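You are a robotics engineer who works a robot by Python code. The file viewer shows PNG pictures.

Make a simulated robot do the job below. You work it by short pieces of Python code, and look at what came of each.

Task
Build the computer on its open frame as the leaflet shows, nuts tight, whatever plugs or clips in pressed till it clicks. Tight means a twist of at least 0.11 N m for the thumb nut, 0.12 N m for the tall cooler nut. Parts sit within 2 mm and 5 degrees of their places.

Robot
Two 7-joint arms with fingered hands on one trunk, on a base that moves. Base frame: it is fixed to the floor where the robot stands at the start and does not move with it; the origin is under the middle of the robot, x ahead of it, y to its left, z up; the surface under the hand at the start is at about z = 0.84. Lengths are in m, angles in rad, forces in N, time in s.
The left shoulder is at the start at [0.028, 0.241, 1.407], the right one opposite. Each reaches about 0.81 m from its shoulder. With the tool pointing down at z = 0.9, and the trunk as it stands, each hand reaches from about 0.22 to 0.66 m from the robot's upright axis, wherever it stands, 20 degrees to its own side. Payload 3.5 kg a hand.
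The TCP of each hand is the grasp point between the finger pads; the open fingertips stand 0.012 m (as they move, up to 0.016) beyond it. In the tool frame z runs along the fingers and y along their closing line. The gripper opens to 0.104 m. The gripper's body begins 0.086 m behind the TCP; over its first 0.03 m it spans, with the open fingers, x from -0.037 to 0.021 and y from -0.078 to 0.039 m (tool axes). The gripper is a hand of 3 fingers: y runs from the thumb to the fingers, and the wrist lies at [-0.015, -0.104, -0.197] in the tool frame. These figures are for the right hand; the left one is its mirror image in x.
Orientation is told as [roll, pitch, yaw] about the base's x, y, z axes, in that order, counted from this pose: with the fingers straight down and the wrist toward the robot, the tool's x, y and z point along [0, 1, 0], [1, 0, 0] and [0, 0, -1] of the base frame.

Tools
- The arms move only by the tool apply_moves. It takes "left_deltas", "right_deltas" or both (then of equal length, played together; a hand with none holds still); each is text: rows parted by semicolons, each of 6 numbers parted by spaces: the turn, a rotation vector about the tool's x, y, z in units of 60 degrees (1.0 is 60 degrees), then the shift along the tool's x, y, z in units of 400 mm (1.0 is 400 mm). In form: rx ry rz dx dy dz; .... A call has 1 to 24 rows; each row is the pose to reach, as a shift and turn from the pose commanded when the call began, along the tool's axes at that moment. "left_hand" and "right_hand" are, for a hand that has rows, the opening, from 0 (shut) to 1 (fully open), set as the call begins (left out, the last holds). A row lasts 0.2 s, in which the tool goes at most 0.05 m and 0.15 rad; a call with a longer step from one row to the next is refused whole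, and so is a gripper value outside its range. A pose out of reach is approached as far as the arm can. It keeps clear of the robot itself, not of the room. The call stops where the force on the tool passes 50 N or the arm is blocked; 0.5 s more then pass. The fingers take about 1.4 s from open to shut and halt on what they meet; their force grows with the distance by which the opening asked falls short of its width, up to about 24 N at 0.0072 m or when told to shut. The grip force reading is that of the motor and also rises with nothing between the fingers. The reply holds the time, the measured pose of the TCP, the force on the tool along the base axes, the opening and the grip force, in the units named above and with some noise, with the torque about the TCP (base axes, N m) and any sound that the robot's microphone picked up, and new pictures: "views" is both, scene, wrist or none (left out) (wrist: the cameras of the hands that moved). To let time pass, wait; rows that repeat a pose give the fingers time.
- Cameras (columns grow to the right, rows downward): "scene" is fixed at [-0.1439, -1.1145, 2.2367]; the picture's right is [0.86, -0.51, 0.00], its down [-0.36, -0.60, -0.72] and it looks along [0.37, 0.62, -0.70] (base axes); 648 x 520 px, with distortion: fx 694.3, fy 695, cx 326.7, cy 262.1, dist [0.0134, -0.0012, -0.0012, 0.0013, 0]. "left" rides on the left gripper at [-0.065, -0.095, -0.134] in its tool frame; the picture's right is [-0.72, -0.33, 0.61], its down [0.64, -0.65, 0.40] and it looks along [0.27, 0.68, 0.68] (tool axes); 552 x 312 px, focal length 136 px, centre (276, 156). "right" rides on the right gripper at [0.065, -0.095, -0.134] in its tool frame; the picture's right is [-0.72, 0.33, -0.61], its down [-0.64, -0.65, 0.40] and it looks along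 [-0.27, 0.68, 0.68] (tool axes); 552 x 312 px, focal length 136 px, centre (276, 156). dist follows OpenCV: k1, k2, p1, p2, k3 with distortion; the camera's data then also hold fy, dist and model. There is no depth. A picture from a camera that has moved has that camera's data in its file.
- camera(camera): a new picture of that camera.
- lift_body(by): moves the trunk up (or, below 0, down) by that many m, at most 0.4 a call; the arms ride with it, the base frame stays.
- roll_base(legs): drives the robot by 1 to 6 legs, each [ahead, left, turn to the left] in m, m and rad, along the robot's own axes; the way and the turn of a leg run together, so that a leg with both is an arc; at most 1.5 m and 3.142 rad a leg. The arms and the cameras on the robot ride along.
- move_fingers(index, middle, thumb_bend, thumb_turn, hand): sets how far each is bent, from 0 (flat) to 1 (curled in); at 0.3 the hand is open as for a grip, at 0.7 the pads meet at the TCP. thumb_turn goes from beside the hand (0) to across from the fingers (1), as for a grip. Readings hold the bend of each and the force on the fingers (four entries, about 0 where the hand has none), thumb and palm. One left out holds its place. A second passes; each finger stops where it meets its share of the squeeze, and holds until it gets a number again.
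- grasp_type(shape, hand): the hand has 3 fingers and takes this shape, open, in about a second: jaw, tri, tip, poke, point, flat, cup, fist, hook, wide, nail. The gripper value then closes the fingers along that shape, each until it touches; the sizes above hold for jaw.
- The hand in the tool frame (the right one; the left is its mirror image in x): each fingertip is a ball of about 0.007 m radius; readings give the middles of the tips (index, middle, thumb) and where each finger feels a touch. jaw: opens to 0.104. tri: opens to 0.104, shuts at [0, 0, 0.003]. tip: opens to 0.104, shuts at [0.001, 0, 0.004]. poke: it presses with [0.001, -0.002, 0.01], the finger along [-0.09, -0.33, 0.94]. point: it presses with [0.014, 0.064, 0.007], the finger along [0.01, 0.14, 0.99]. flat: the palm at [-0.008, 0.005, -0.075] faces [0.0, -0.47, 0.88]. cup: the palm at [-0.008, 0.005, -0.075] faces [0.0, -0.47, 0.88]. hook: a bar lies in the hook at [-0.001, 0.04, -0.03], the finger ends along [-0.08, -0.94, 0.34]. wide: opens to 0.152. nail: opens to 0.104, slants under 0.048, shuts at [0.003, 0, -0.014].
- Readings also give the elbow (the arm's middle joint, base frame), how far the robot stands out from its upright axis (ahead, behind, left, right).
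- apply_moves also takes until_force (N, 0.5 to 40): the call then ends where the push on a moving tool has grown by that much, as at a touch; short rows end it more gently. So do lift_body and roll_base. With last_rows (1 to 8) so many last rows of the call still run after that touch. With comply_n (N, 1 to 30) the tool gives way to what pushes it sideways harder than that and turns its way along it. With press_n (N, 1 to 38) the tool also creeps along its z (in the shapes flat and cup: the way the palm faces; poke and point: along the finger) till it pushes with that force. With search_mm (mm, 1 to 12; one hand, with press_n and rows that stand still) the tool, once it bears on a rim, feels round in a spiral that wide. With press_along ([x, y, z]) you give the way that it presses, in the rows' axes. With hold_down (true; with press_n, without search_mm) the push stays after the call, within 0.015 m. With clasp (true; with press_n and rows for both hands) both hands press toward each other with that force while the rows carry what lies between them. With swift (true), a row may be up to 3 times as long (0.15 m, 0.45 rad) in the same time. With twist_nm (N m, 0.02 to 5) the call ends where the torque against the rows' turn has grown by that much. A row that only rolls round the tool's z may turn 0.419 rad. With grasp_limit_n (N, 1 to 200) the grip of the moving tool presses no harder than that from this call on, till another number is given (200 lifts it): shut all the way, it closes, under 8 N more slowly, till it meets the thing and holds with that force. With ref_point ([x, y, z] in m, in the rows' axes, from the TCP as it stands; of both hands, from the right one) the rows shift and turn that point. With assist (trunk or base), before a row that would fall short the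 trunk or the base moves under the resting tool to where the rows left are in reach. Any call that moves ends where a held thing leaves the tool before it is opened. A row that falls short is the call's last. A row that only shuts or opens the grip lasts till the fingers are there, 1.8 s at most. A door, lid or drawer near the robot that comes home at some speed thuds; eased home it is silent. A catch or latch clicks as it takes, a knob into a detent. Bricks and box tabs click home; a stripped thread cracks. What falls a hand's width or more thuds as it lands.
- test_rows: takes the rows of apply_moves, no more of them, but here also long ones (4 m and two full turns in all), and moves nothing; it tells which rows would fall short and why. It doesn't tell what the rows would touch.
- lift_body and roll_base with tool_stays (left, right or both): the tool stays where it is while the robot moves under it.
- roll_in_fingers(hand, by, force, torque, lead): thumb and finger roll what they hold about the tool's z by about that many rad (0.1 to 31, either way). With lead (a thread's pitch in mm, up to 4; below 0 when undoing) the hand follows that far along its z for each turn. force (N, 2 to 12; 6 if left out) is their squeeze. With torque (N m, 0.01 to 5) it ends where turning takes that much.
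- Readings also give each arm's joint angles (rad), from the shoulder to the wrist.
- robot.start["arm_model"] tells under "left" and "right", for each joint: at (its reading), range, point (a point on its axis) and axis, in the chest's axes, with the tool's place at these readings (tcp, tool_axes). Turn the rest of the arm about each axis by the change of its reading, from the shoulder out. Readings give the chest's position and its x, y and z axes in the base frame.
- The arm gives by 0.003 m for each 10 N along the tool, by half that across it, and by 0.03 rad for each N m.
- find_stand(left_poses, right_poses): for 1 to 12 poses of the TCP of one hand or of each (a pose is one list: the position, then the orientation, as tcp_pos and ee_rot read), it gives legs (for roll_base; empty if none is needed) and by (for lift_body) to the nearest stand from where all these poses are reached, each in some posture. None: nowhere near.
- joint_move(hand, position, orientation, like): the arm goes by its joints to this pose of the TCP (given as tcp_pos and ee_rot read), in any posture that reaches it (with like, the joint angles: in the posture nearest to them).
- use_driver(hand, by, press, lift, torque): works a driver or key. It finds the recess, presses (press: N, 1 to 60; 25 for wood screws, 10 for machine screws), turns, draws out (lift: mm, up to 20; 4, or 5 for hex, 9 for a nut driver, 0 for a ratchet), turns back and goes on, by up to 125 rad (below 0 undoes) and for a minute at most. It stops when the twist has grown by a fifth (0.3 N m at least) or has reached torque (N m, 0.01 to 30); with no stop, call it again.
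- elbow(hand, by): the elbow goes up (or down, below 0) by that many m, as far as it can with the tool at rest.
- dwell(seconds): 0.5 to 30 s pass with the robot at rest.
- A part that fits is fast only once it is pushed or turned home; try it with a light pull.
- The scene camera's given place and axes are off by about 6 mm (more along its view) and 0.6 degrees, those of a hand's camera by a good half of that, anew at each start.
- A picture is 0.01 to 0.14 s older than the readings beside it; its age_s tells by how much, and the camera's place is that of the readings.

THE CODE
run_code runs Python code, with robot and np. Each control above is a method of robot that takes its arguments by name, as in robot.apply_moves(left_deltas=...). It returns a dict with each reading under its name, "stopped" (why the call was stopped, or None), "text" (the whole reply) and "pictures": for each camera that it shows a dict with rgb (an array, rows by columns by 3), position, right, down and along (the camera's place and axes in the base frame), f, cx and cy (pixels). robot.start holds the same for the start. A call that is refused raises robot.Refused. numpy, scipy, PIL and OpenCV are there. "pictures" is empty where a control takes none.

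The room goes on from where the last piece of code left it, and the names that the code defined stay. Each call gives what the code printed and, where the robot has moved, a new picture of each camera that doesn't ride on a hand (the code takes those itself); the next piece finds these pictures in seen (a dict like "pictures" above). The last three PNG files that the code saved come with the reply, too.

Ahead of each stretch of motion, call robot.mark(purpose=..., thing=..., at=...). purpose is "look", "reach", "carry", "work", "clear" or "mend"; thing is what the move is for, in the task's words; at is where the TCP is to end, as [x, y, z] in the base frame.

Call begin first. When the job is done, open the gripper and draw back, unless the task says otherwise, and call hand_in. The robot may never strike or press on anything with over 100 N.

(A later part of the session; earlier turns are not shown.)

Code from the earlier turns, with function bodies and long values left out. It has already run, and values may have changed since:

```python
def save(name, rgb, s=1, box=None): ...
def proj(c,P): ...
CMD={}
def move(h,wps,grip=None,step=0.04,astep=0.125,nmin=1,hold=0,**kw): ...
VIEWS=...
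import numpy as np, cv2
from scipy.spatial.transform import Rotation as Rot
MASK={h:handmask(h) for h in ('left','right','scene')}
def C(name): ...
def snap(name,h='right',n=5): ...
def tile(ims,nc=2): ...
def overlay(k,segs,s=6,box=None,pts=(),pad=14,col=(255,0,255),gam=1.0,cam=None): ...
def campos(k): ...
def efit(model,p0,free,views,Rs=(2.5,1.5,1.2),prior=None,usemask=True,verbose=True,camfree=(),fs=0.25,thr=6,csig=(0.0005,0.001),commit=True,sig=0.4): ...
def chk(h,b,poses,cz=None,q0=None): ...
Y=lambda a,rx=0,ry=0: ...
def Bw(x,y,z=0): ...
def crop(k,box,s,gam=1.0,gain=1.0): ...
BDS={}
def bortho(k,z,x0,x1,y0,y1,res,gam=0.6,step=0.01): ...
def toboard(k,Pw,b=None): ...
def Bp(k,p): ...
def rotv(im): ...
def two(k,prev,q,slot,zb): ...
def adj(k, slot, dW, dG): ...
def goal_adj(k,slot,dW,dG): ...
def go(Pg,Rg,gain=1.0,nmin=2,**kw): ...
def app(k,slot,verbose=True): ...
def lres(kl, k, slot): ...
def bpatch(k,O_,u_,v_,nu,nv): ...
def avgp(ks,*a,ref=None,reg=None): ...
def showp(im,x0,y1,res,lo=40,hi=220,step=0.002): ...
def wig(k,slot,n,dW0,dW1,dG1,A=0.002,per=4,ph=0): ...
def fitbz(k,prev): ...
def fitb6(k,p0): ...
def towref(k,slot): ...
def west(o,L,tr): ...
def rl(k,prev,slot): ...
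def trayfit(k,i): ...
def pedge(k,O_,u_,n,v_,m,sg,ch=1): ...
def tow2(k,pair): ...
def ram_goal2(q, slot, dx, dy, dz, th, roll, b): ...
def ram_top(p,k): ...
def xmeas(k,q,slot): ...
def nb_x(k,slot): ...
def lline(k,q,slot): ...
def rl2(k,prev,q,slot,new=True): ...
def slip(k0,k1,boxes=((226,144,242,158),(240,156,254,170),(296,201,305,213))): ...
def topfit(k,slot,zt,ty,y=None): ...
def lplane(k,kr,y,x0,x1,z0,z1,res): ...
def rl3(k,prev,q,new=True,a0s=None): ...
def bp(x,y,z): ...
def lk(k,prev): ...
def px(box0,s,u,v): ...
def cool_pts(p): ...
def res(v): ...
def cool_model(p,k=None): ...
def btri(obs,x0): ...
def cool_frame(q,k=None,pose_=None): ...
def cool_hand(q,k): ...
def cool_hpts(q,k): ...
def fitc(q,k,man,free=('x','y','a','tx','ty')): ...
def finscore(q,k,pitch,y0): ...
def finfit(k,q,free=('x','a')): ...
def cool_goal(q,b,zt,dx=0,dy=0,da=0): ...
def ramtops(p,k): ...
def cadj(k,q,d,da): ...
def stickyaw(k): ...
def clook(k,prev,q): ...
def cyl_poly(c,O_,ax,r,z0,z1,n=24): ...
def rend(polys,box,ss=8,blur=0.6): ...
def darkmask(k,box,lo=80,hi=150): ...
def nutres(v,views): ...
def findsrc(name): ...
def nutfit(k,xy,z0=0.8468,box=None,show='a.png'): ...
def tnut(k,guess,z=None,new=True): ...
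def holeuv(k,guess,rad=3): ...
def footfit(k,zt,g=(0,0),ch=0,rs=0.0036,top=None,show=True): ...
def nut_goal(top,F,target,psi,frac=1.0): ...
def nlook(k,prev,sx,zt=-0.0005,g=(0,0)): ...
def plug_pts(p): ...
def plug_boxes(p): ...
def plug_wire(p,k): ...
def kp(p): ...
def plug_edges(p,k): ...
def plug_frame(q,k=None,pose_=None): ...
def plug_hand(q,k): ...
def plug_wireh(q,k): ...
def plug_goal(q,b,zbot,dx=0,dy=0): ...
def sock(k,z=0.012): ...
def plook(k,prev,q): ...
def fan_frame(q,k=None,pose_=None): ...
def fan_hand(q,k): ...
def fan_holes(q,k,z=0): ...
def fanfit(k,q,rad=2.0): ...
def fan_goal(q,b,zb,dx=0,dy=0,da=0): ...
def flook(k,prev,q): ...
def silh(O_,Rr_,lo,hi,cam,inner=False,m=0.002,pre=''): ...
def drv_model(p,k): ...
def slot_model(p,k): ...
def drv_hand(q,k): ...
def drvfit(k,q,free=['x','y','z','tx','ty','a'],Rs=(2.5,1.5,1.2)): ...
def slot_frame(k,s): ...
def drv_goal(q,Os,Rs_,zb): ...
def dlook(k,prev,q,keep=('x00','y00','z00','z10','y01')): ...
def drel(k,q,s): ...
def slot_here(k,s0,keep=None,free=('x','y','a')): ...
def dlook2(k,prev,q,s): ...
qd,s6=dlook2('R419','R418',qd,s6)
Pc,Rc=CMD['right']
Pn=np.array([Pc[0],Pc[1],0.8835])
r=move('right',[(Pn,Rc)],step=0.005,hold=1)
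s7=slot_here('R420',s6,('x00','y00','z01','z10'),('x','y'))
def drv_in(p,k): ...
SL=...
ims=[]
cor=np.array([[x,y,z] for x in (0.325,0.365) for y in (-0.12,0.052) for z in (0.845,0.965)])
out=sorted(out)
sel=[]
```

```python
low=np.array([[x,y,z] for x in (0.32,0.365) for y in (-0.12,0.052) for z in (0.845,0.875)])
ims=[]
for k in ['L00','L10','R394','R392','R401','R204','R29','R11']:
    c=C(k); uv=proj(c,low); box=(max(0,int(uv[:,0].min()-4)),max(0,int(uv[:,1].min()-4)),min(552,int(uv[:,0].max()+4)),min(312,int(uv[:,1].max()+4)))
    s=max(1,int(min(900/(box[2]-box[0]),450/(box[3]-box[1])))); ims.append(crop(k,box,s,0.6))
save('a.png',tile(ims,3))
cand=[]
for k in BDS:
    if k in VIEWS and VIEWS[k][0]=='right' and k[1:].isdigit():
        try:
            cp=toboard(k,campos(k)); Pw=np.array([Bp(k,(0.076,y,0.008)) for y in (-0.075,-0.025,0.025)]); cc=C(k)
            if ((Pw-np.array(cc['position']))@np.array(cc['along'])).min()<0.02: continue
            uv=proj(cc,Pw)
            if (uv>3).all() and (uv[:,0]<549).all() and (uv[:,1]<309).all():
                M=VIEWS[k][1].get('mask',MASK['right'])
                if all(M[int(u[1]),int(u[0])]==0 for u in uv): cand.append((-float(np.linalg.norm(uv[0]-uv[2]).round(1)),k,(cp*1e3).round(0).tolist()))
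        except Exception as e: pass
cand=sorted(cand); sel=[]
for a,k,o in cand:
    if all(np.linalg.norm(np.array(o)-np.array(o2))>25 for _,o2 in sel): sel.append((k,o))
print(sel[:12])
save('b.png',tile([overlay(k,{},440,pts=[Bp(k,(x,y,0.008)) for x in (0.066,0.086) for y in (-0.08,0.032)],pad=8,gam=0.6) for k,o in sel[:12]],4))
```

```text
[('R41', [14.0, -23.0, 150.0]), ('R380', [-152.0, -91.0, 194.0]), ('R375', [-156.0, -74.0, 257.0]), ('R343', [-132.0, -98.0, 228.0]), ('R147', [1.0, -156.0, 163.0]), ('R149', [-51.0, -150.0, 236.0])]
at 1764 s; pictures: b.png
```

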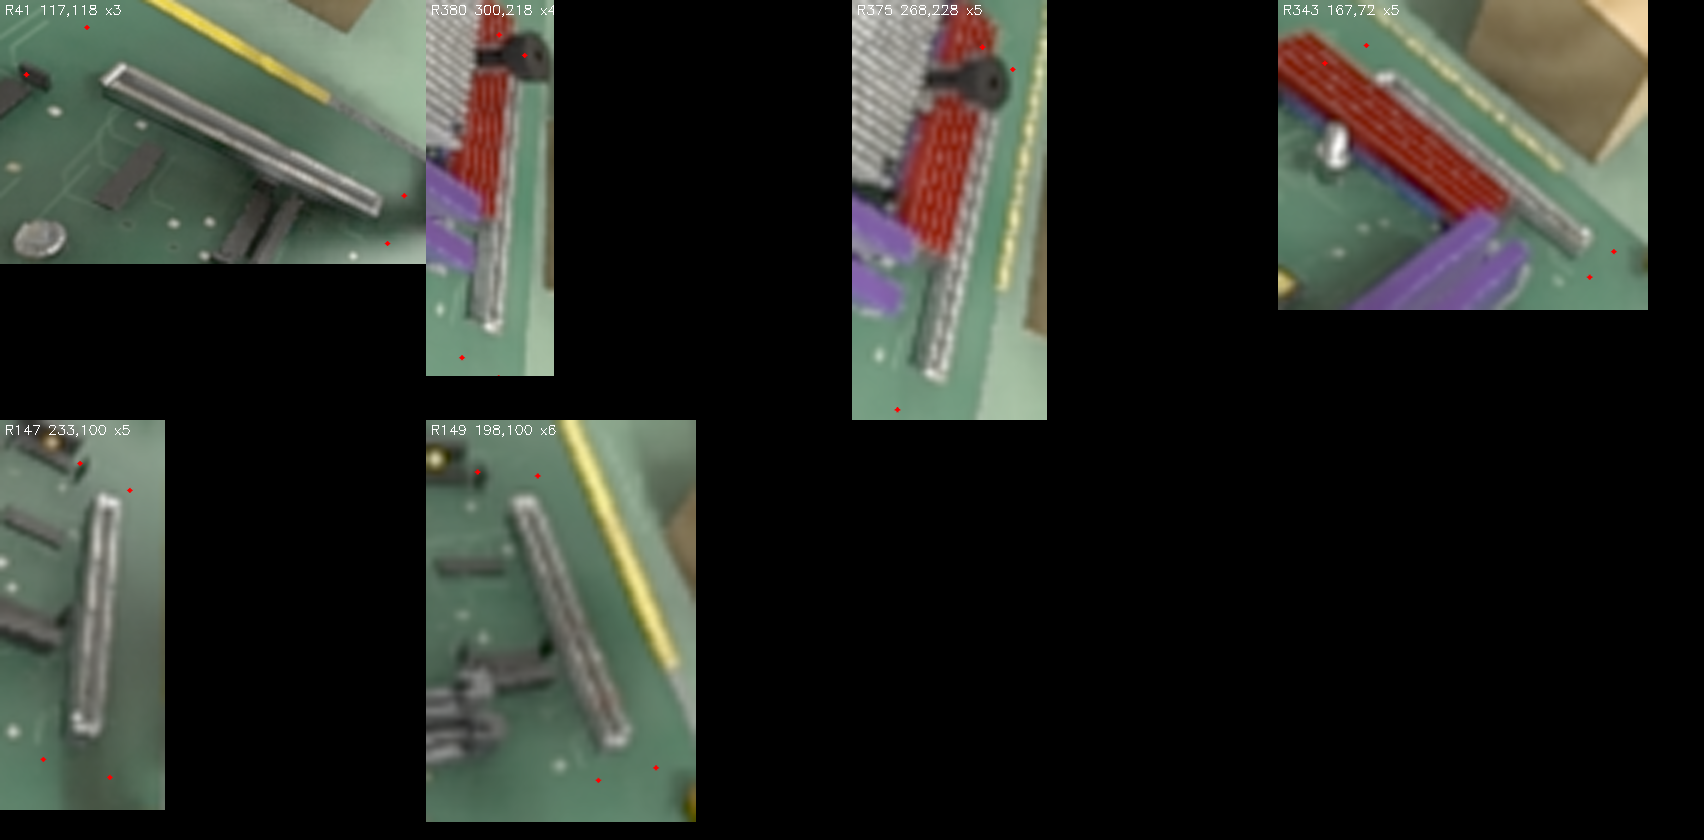

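View /workdir/runs/start0/a.png

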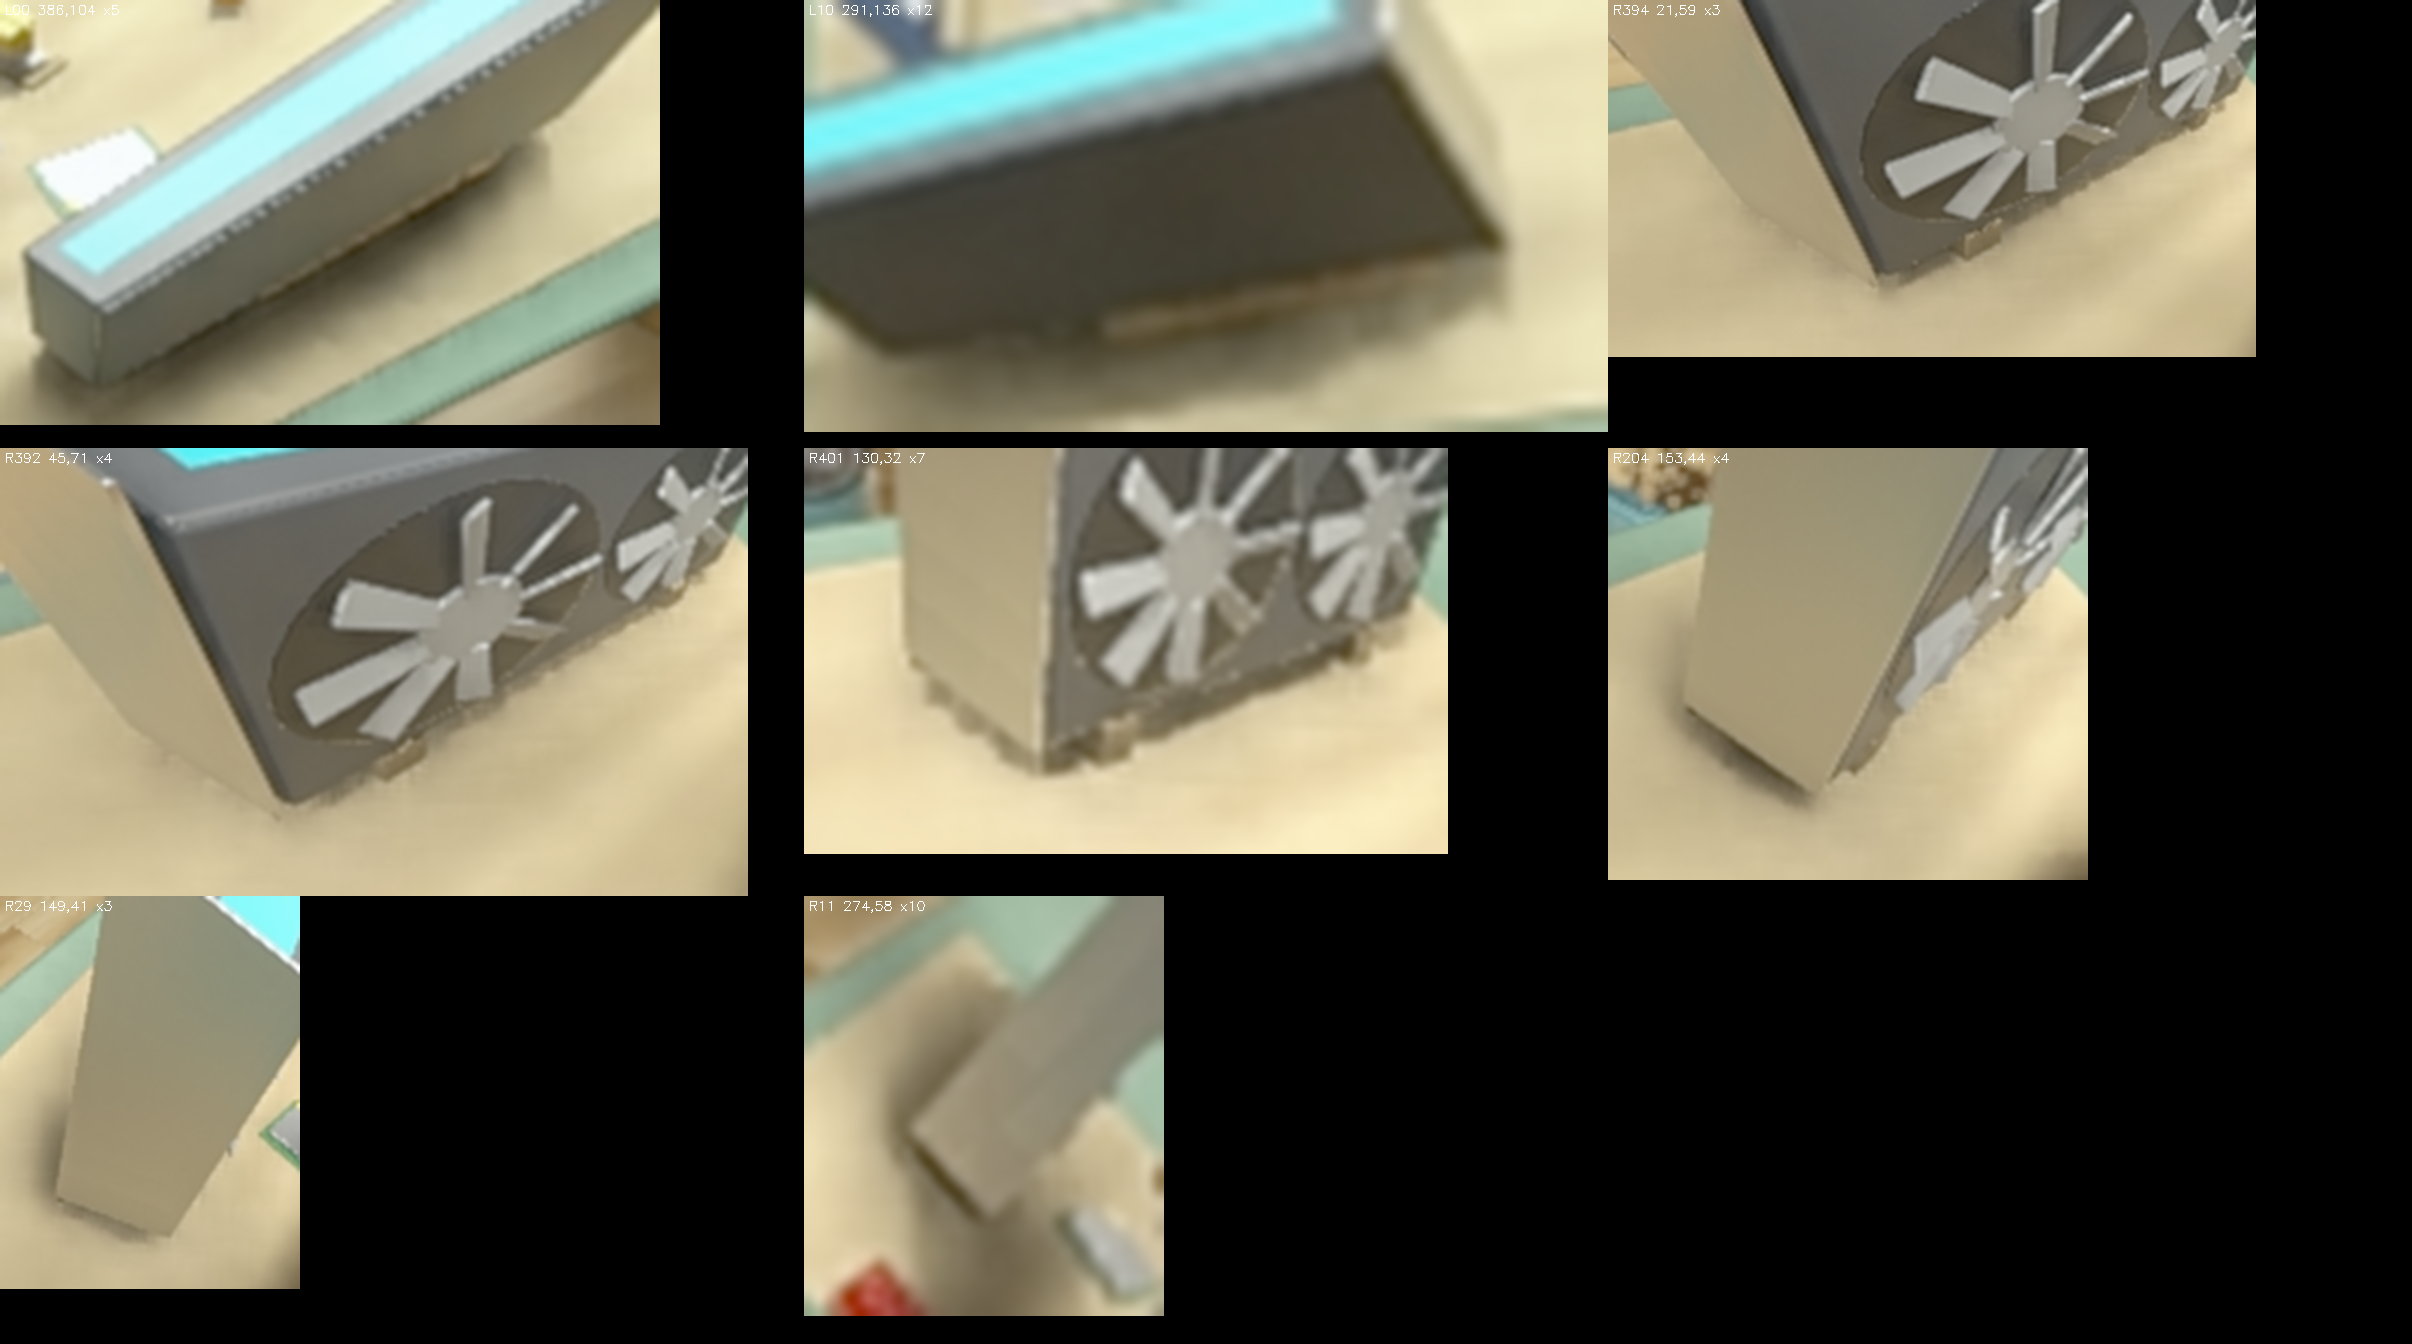

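```python
def card_model(p,k):
    O_=np.array([p['x'],p['y'],0]); Rr_=Rot.from_euler('z',p['a']).as_matrix(); cp=campos(k); c=Rr_.T@(cp-O_)
    e=silh(O_,Rr_,(-p['w'],-p['L'],p['zb']),(p['w'],p['L'],p['zt']),cp,inner=True,m=0.004,pre='b')
    out={n:v for n,v in e.items() if n in ('by01','by11','bx11','bz01','bz11','by00')}
    if c[1]<-p['L']:
        for n in ('bz01','bz11'): out.pop(n,None)
    if c[0]>-p['w']: out.pop('by00',None)
    W=lambda *v:O_+Rr_@np.array(v)
    if c[1]<-p['L']-0.02:
        yb=p['yb']; out.update({'k0':(W(p['k0'],yb,p['kb']+0.004),W(p['k0'],yb,p['kt']-0.004)),'k1':(W(p['k1'],yb,p['kb']+0.004),W(p['k1'],yb,p['kt']-0.004)),'kt':(W(p['k0']+0.002,yb,p['kt']),W(p['k1']-0.002,yb,p['kt'])),'kb':(W(p['k0']+0.002,yb,p['kb']),W(p['k1']-0.002,yb,p['kb']))})
    cx=p['cx']; cw=p['cw']; cl=p['cl']; z=p['zt']+0.0004
    out.update({'s0':(W(cx-cw,-cl+0.02,z),W(cx-cw,cl-0.003,z)),'s1':(W(cx+cw,-cl+0.02,z),W(cx+cw,cl-0.003,z)),'s2':(W(cx-cw+0.002,cl,z),W(cx+cw-0.002,cl,z))})
    if c[1]>-p['L']: out['s3']=(W(cx-cw+0.002,-cl,z),W(cx+cw-0.002,-cl,z))
    return out
pc_=dict(x=0.344,y=-0.033,a=0.0,w=0.014,L=0.081,zb=0.857,zt=0.954,yb=-0.083,k0=-0.015,k1=0.014,kb=0.857,kt=0.962,cx=0.002,cw=0.006,cl=0.073)
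vs=['R392','R395','R185','R204','R30','L00','R401','R190','R26','R00','R5','L10']
save('a.png',tile([overlay(k,card_model(pc_,k),440,pad=8,gam=0.6) for k in vs],4))
```

```text
at 1764 s; pictures: a.png
```

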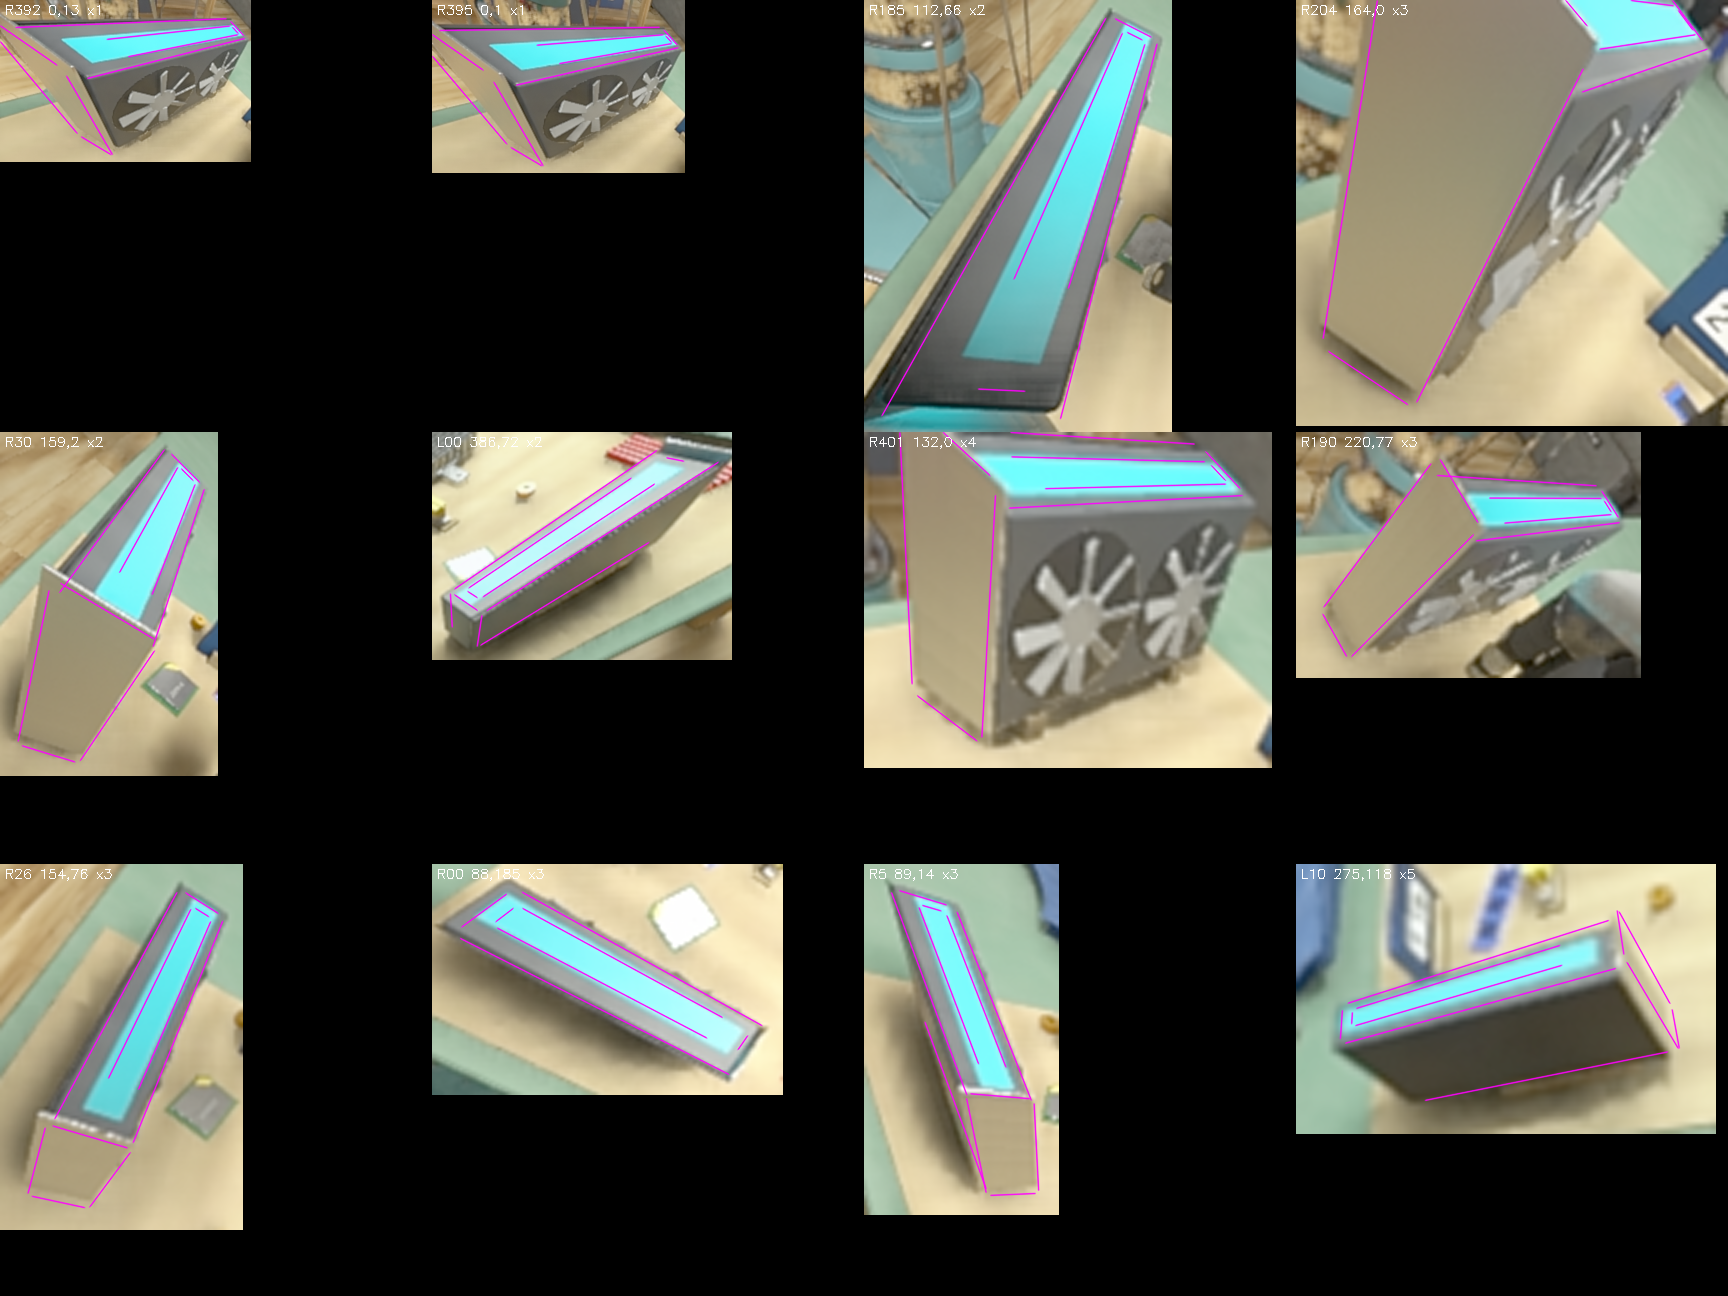

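```python
pc_=dict(x=0.343,y=-0.0285,a=0.0,w=0.0158,L=0.082,zb=0.857,zt=0.953,yb=-0.0835,k0=-0.0165,k1=0.0158,kb=0.858,kt=0.961,cx=0.0022,cw=0.0075,cl=0.074)
vs=['R392','R395','R185','R204','R30','L00','R401','R190','R26','R00','R5','L10']
cy=lambda p,k:{n:(v[0],v[1],(-0.7,0,0.7)) for n,v in card_model(p,k).items() if n[0]=='s'}
pc_=efit(cy,pc_,['x','y','a','zt','cw','cl'],vs,Rs=(6,4,2.5,1.5),thr=8)
pc_=efit(card_model,pc_,['x','y','a','w','L','zb','zt','yb','k0','k1','kb','kt','cx','cw','cl'],vs,Rs=(3.5,2.5,1.5,1.2),thr=5)
save('a.png',tile([overlay(k,card_model(pc_,k),440,pad=8,gam=0.6) for k in vs],4))
```

```text
n 903 med px 0.222 x=0.3431(0.0) y=-0.0264(0.1) a=-0.0174(0.5) zt=0.9533(0.0) cw=0.0072(0.0) cl=0.0749(0.1)
n 2638 med px 0.221 x=0.3434(0.0) y=-0.0263(0.1) a=-0.0166(0.3) w=0.0160(0.0) L=0.0813(0.2) zb=0.8585(0.5) zt=0.9531(0.0) yb=-0.0836(0.1) k0=-0.0172(0.0) k1=0.0162(0.0) kb=0.8571(0.1) kt=0.9596(0.0) cx=0.0019(0.0) cw=0.0072(0.0) cl=0.0750(0.1)
at 1764 s; pictures: a.png
```

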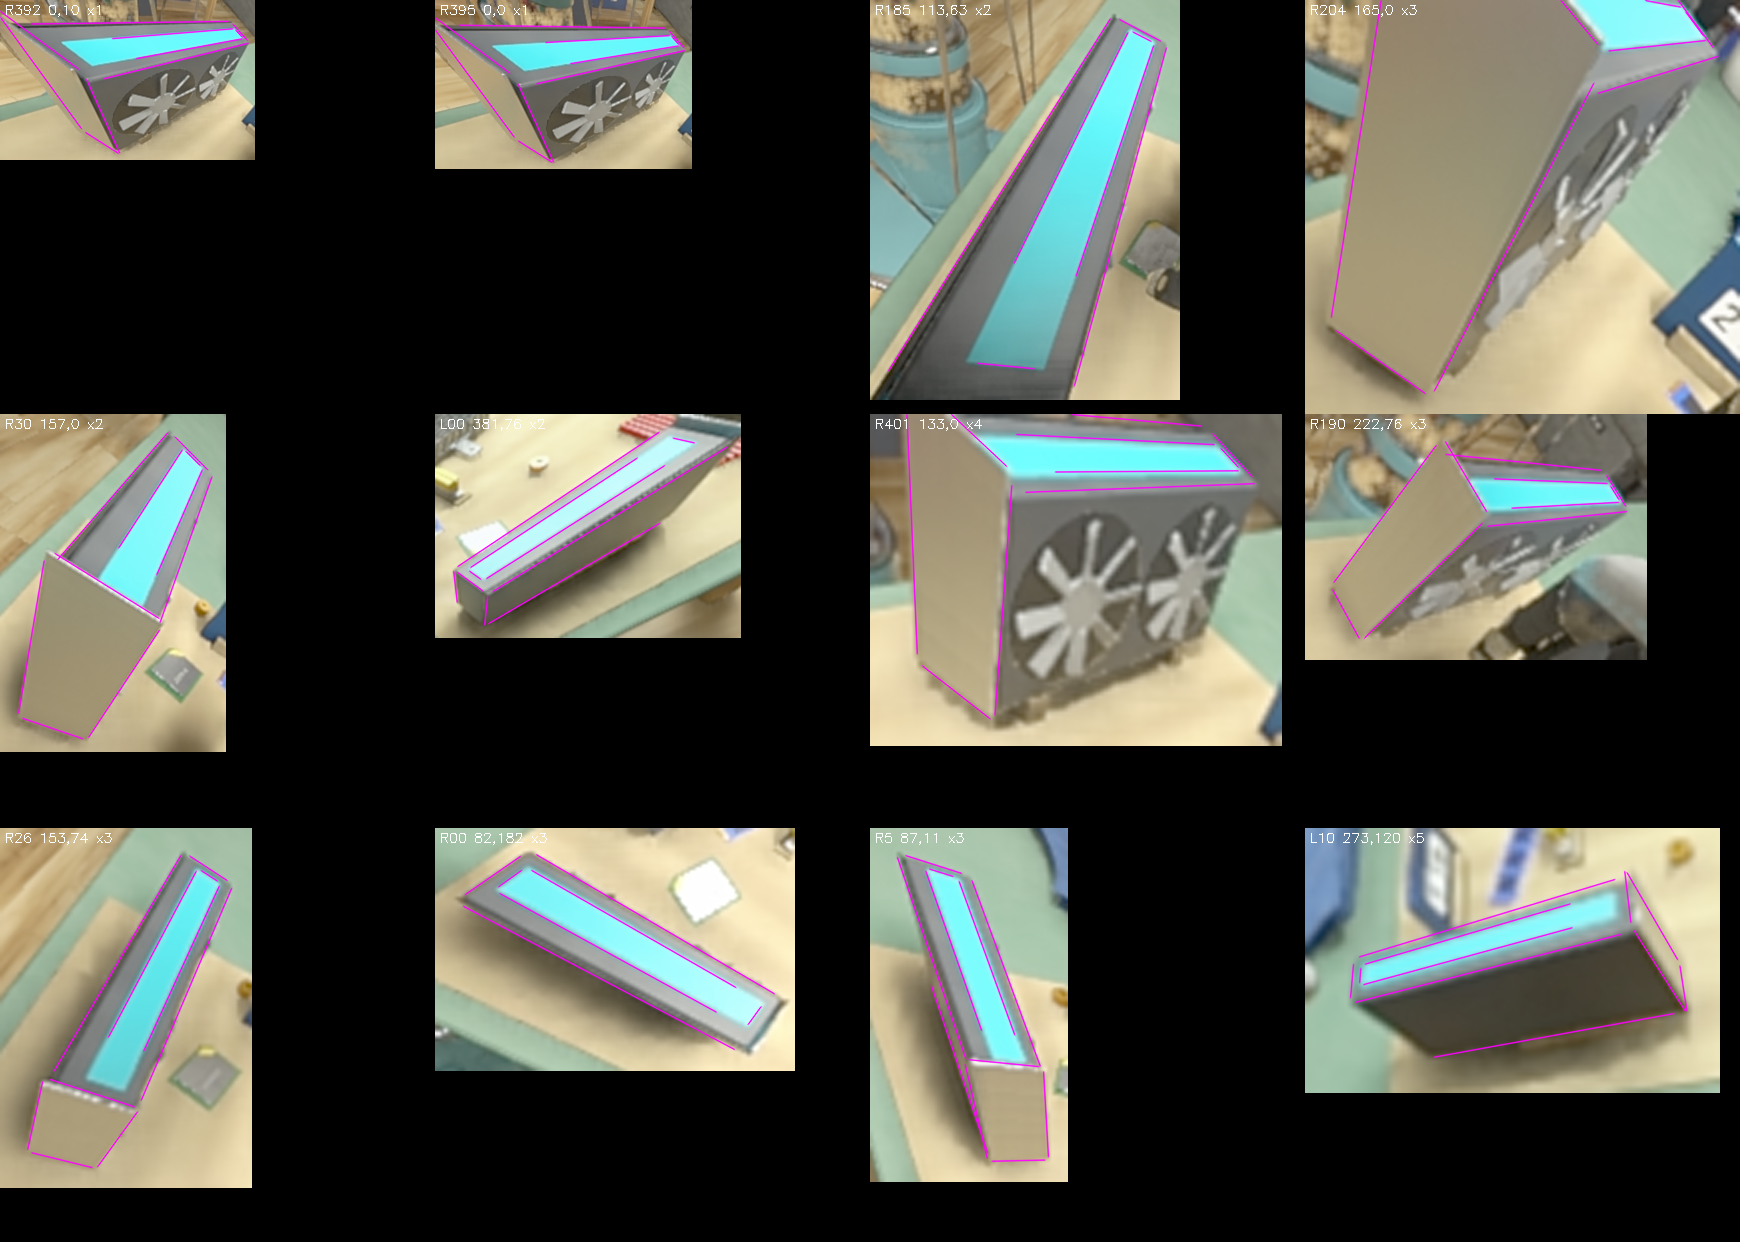

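```python
def pci_model(p,k):
    b=BDS[k]; O_=np.array([b['x'],b['y'],b['z']]); Rb=Rot.from_euler('z',b['a']).as_matrix()
    O2=O_+Rb@np.array([p['x'],p['y'],0]); R2=Rb@Rot.from_euler('z',p['a']).as_matrix()
    e=silh(O2,R2,(-p['w'],-p['L'],0),(p['w'],p['L'],p['zt']),campos(k),inner=True)
    e={n:v for n,v in e.items() if n in ('y01','y11','x01','x11')}
    return e
pp_=dict(x=0.076,y=-0.0245,a=0.0,w=0.0038,L=0.046,zt=0.011)
early=[k for k in BDS if k in VIEWS and k[0]=='R' and k[1:].isdigit() and 30<int(k[1:])<230]
def vis(k):
    Pw=np.array([Bp(k,(0.076,y,0.008)) for y in (-0.075,-0.025,0.025)]); cc=C(k)
    if ((Pw-np.array(cc['position']))@np.array(cc['along'])).min()<0.02: return 0
    uv=proj(cc,Pw)
    if not((uv>3).all() and (uv[:,0]<549).all() and (uv[:,1]<309).all()): return 0
    return 1
print([(k,(toboard(k,campos(k))*1e3).round(0).tolist()) for k in early if vis(k)])
vs=['R41','R147','R149']
save('a.png',tile([bortho(k,0.009,0.06,0.095,-0.08,0.03,0.00012,gam=0.7,step=0.005) for k in vs+['R343','R380','R375']],2))
for b in [(0.02,0.15,0.1),(0.02,0.22,0.1),(0.02,0.28,0.15),(0.0,0.3,0.2)]:
    print(b); chk('right',b,[((0.3434,-0.0263,1.03),Y(-0.017)),((0.3434,-0.0263,0.925),Y(-0.017))])
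for b in [(0.04,0.67,0.21),(0.05,0.62,0.2),(0.05,0.72,0.1)]:
    print(b); chk('right',b,[(Bw(0.09,-0.01,0.17),Y(0.02)),(Bw(0.09,-0.01,0.07),Y(0.02))])
```

```text
[('R131', [-56.0, -61.0, 111.0]), ('R147', [1.0, -156.0, 163.0]), ('R149', [-51.0, -150.0, 236.0]), ('R153', [-185.0, 103.0, 181.0]), ('R36', [64.0, 12.0, 149.0]), ('R45', [58.0, 1.0, 148.0]), ('R66', [15.0, -24.0, 150.0]), ('R68', [59.0, 8.0, 150.0]), ('R41', [14.0, -23.0, 150.0]), ('R138', [4.0, -92.0, 68.0]), ('R130', [-49.0, -47.0, 83.0]), ('R208', [-130.0, 61.0, 207.0]), ('R209', [-116.0, 70.0, 147.0]), ('R210', [-115.0, 72.0, 138.0]), ('R211', [-117.0, 70.0, 136.0]), ('R212', [-117.0, 45.0, 181.0]), ('R222', [-14.0, -92.0, 218.0]), ('R223', [12.0, -93.0, 171.0]), ('R224', [12.0, -91.0, 164.0]), ('R225', [14.0, -93.0, 164.0]), ('R226', [-6.0, -94.0, 161.0]), ('R227', [-4.0, -91.0, 151.0]), ('R228', [-6.0, -85.0, 204.0])]
(0.02, 0.15, 0.1)
   [ 0.343 -0.026  1.03 ] err 0.04 [ 0.84  0.89 -1.    2.51  0.71 -1.89  1.38] marg 0.0 elb [ 0.26 -0.29  1.15]
   [ 0.343 -0.026  0.925] err 0.0 [ 0.53  1.01 -1.25  2.51  0.13 -1.57  1.48] marg 0.01 elb [ 0.19 -0.32  1.13]
(0.02, 0.22, 0.1)
   [ 0.343 -0.026  1.03 ] err 0.0432 [ 0.34  1.25 -0.45  2.51  0.86 -1.51  1.12] marg 0.0 elb [ 0.16 -0.29  1.19]
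   [ 0.343 -0.026  0.925] err 0.0012 [-0.02  1.2  -0.65  2.51  0.18 -1.3   1.31] marg 0.0 elb [ 0.12 -0.29  1.16]
(0.02, 0.28, 0.15)
   [ 0.343 -0.026  1.03 ] err 0.0358 [-0.31  0.74  0.54  2.51  0.87 -1.69  0.47] marg 0.0 elb [ 0.07 -0.17  1.07]
   [ 0.343 -0.026  0.925] err 0.0 [-0.59  0.49  0.33  2.49  0.38 -1.3   0.38] marg 0.02 elb [-0.02 -0.12  1.05]
(0.0, 0.3, 0.2)
   [ 0.343 -0.026  1.03 ] err 0.022 [-0.28  0.56  0.68  2.51  0.8  -1.78  0.29] marg 0.0 elb [ 0.06 -0.11  1.04]
   [ 0.343 -0.026  0.925] err 0.0 [-0.52  0.32  0.5   2.44  0.47 -1.35  0.14] marg 0.08 elb [-0.02 -0.06  1.03]
(0.04, 0.67, 0.21)
   [0.69  0.591 1.033] err 0.0 [ 0.89  0.2  -0.39  1.35  0.16 -1.53  0.49] marg 0.47 elb [0.37 0.44 1.11]
   [0.69  0.591 0.933] err 0.0 [ 0.76  0.19 -0.42  1.21  0.11 -1.27  0.52] marg 0.59 elb [0.34 0.44 1.08]
(0.05, 0.62, 0.2)
   [0.69  0.591 1.033] err 0.0 [ 0.93  0.1  -0.47  1.29  0.11 -1.53  0.57] marg 0.47 elb [0.38 0.42 1.12]
   [0.69  0.591 0.933] err 0.0 [ 0.81  0.09 -0.5   1.14  0.06 -1.28  0.61] marg 0.5 elb [0.35 0.42 1.09]
(0.05, 0.72, 0.1)
   [0.69  0.591 1.033] err 0.0 [ 0.91  0.19 -0.42  1.31  0.22 -1.49  0.41] marg 0.52 elb [0.35 0.46 1.12]
   [0.69  0.591 0.933] err 0.0 [ 0.79  0.17 -0.45  1.17  0.17 -1.23  0.43] marg 0.57 elb [0.33 0.47 1.09]
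at 1764 s; pictures: a.png
```

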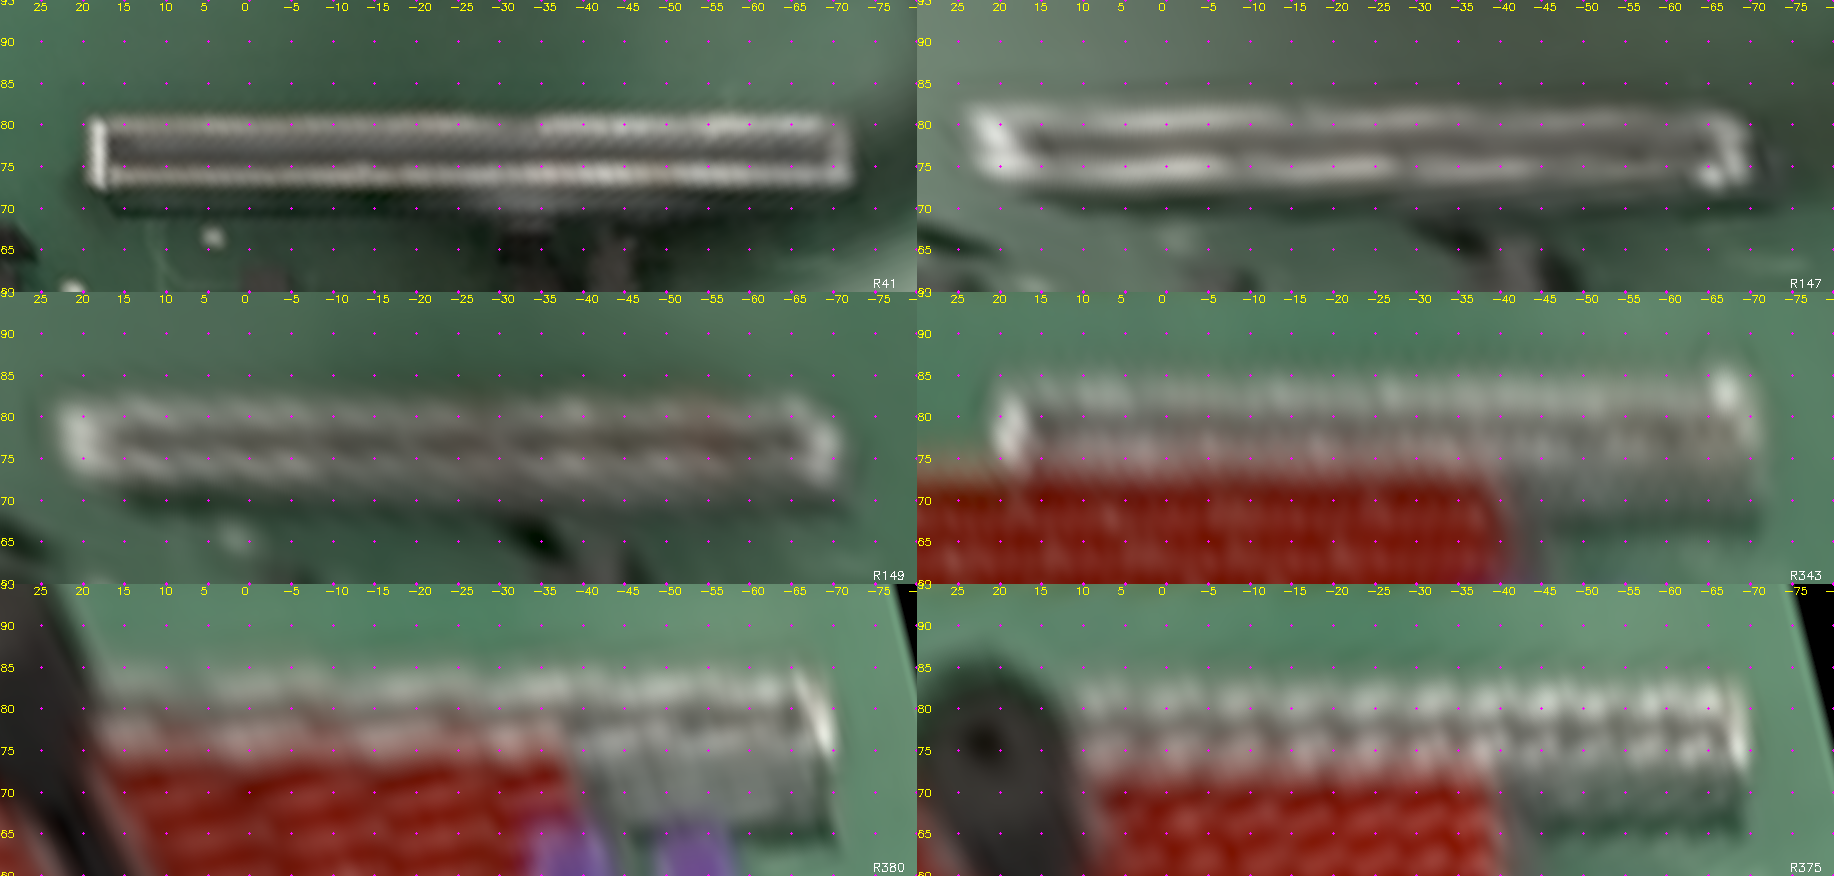

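```python
for b in [(-0.08,0.2,0.1),(-0.08,0.3,0.15),(-0.12,0.25,0.1),(-0.1,0.35,0.15),(-0.1,0.3,0.0)]:
    print(b); chk('right',b,[((0.3434,-0.032,1.03),Y(-0.017)),((0.3434,-0.032,0.925),Y(-0.017))])
# driver block and tools in recent pictures
ims=[]
for k in ['R404','R409','R414','R343']:
    ims.append(overlay(k,{'a':(np.array([0.752,0.56,0.843]),np.array([0.752,0.56,1.06])),'b':(np.array([0.752,0.635,0.843]),np.array([0.752,0.635,1.06])),'c':(np.array([0.752,0.56,0.843]),np.array([0.752,0.635,0.843]))},2,box=(130,0,552,312),gam=0.8))
save('a.png',tile(ims,2))
sc=seen['scene']['rgb']; save('b.png',sc,5,(190,80,370,215))
```

```text
(-0.08, 0.2, 0.1)
   [ 0.343 -0.032  1.03 ] err 0.0 [ 0.26  0.15  0.07  2.37  0.11 -1.97  0.13] marg 0.04 elb [ 0.08 -0.07  1.  ]
   [ 0.343 -0.032  0.925] err 0.0 [-0.01  0.13  0.06  2.21  0.06 -1.55  0.12] marg 0.3 elb [-0.   -0.07  0.98]
(-0.08, 0.3, 0.15)
   [ 0.343 -0.032  1.03 ] err 0.0 [ 0.2   0.26  0.49  2.32  0.36 -1.94 -0.08] marg 0.06 elb [ 0.07 -0.01  1.01]
   [ 0.343 -0.032  0.925] err 0.0 [-0.03  0.13  0.48  2.17  0.3  -1.54 -0.17] marg 0.34 elb [0.   0.02 0.99]
(-0.12, 0.25, 0.1)
   [ 0.343 -0.032  1.03 ] err 0.0 [ 0.33  0.28  0.17  2.19  0.26 -1.87  0.1 ] marg 0.13 elb [ 0.05 -0.06  1.02]
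   [ 0.343 -0.032  0.925] err 0.0 [ 0.1   0.22  0.16  2.05  0.2  -1.5   0.06] marg 0.47 elb [-0.01 -0.05  0.99]
(-0.1, 0.35, 0.15)
   [ 0.343 -0.032  1.03 ] err 0.0 [ 0.22  0.37  0.58  2.16  0.46 -1.87 -0.13] marg 0.14 elb [0.06 0.01 1.02]
   [ 0.343 -0.032  0.925] err 0.0 [ 0.03  0.23  0.57  2.02  0.4  -1.52 -0.25] marg 0.49 elb [0.   0.04 0.99]
(-0.1, 0.3, 0.0)
   [ 0.343 -0.032  1.03 ] err 0.0 [ 0.34  0.35  0.17  2.13  0.38 -1.82  0.06] marg 0.18 elb [ 0.04 -0.05  1.03]
   [ 0.343 -0.032  0.925] err 0.0 [ 0.13  0.29  0.15  1.99  0.32 -1.47 -0.  ] marg 0.53 elb [-0.01 -0.03  1.  ]
at 1764 s; pictures: a.png, b.png
```

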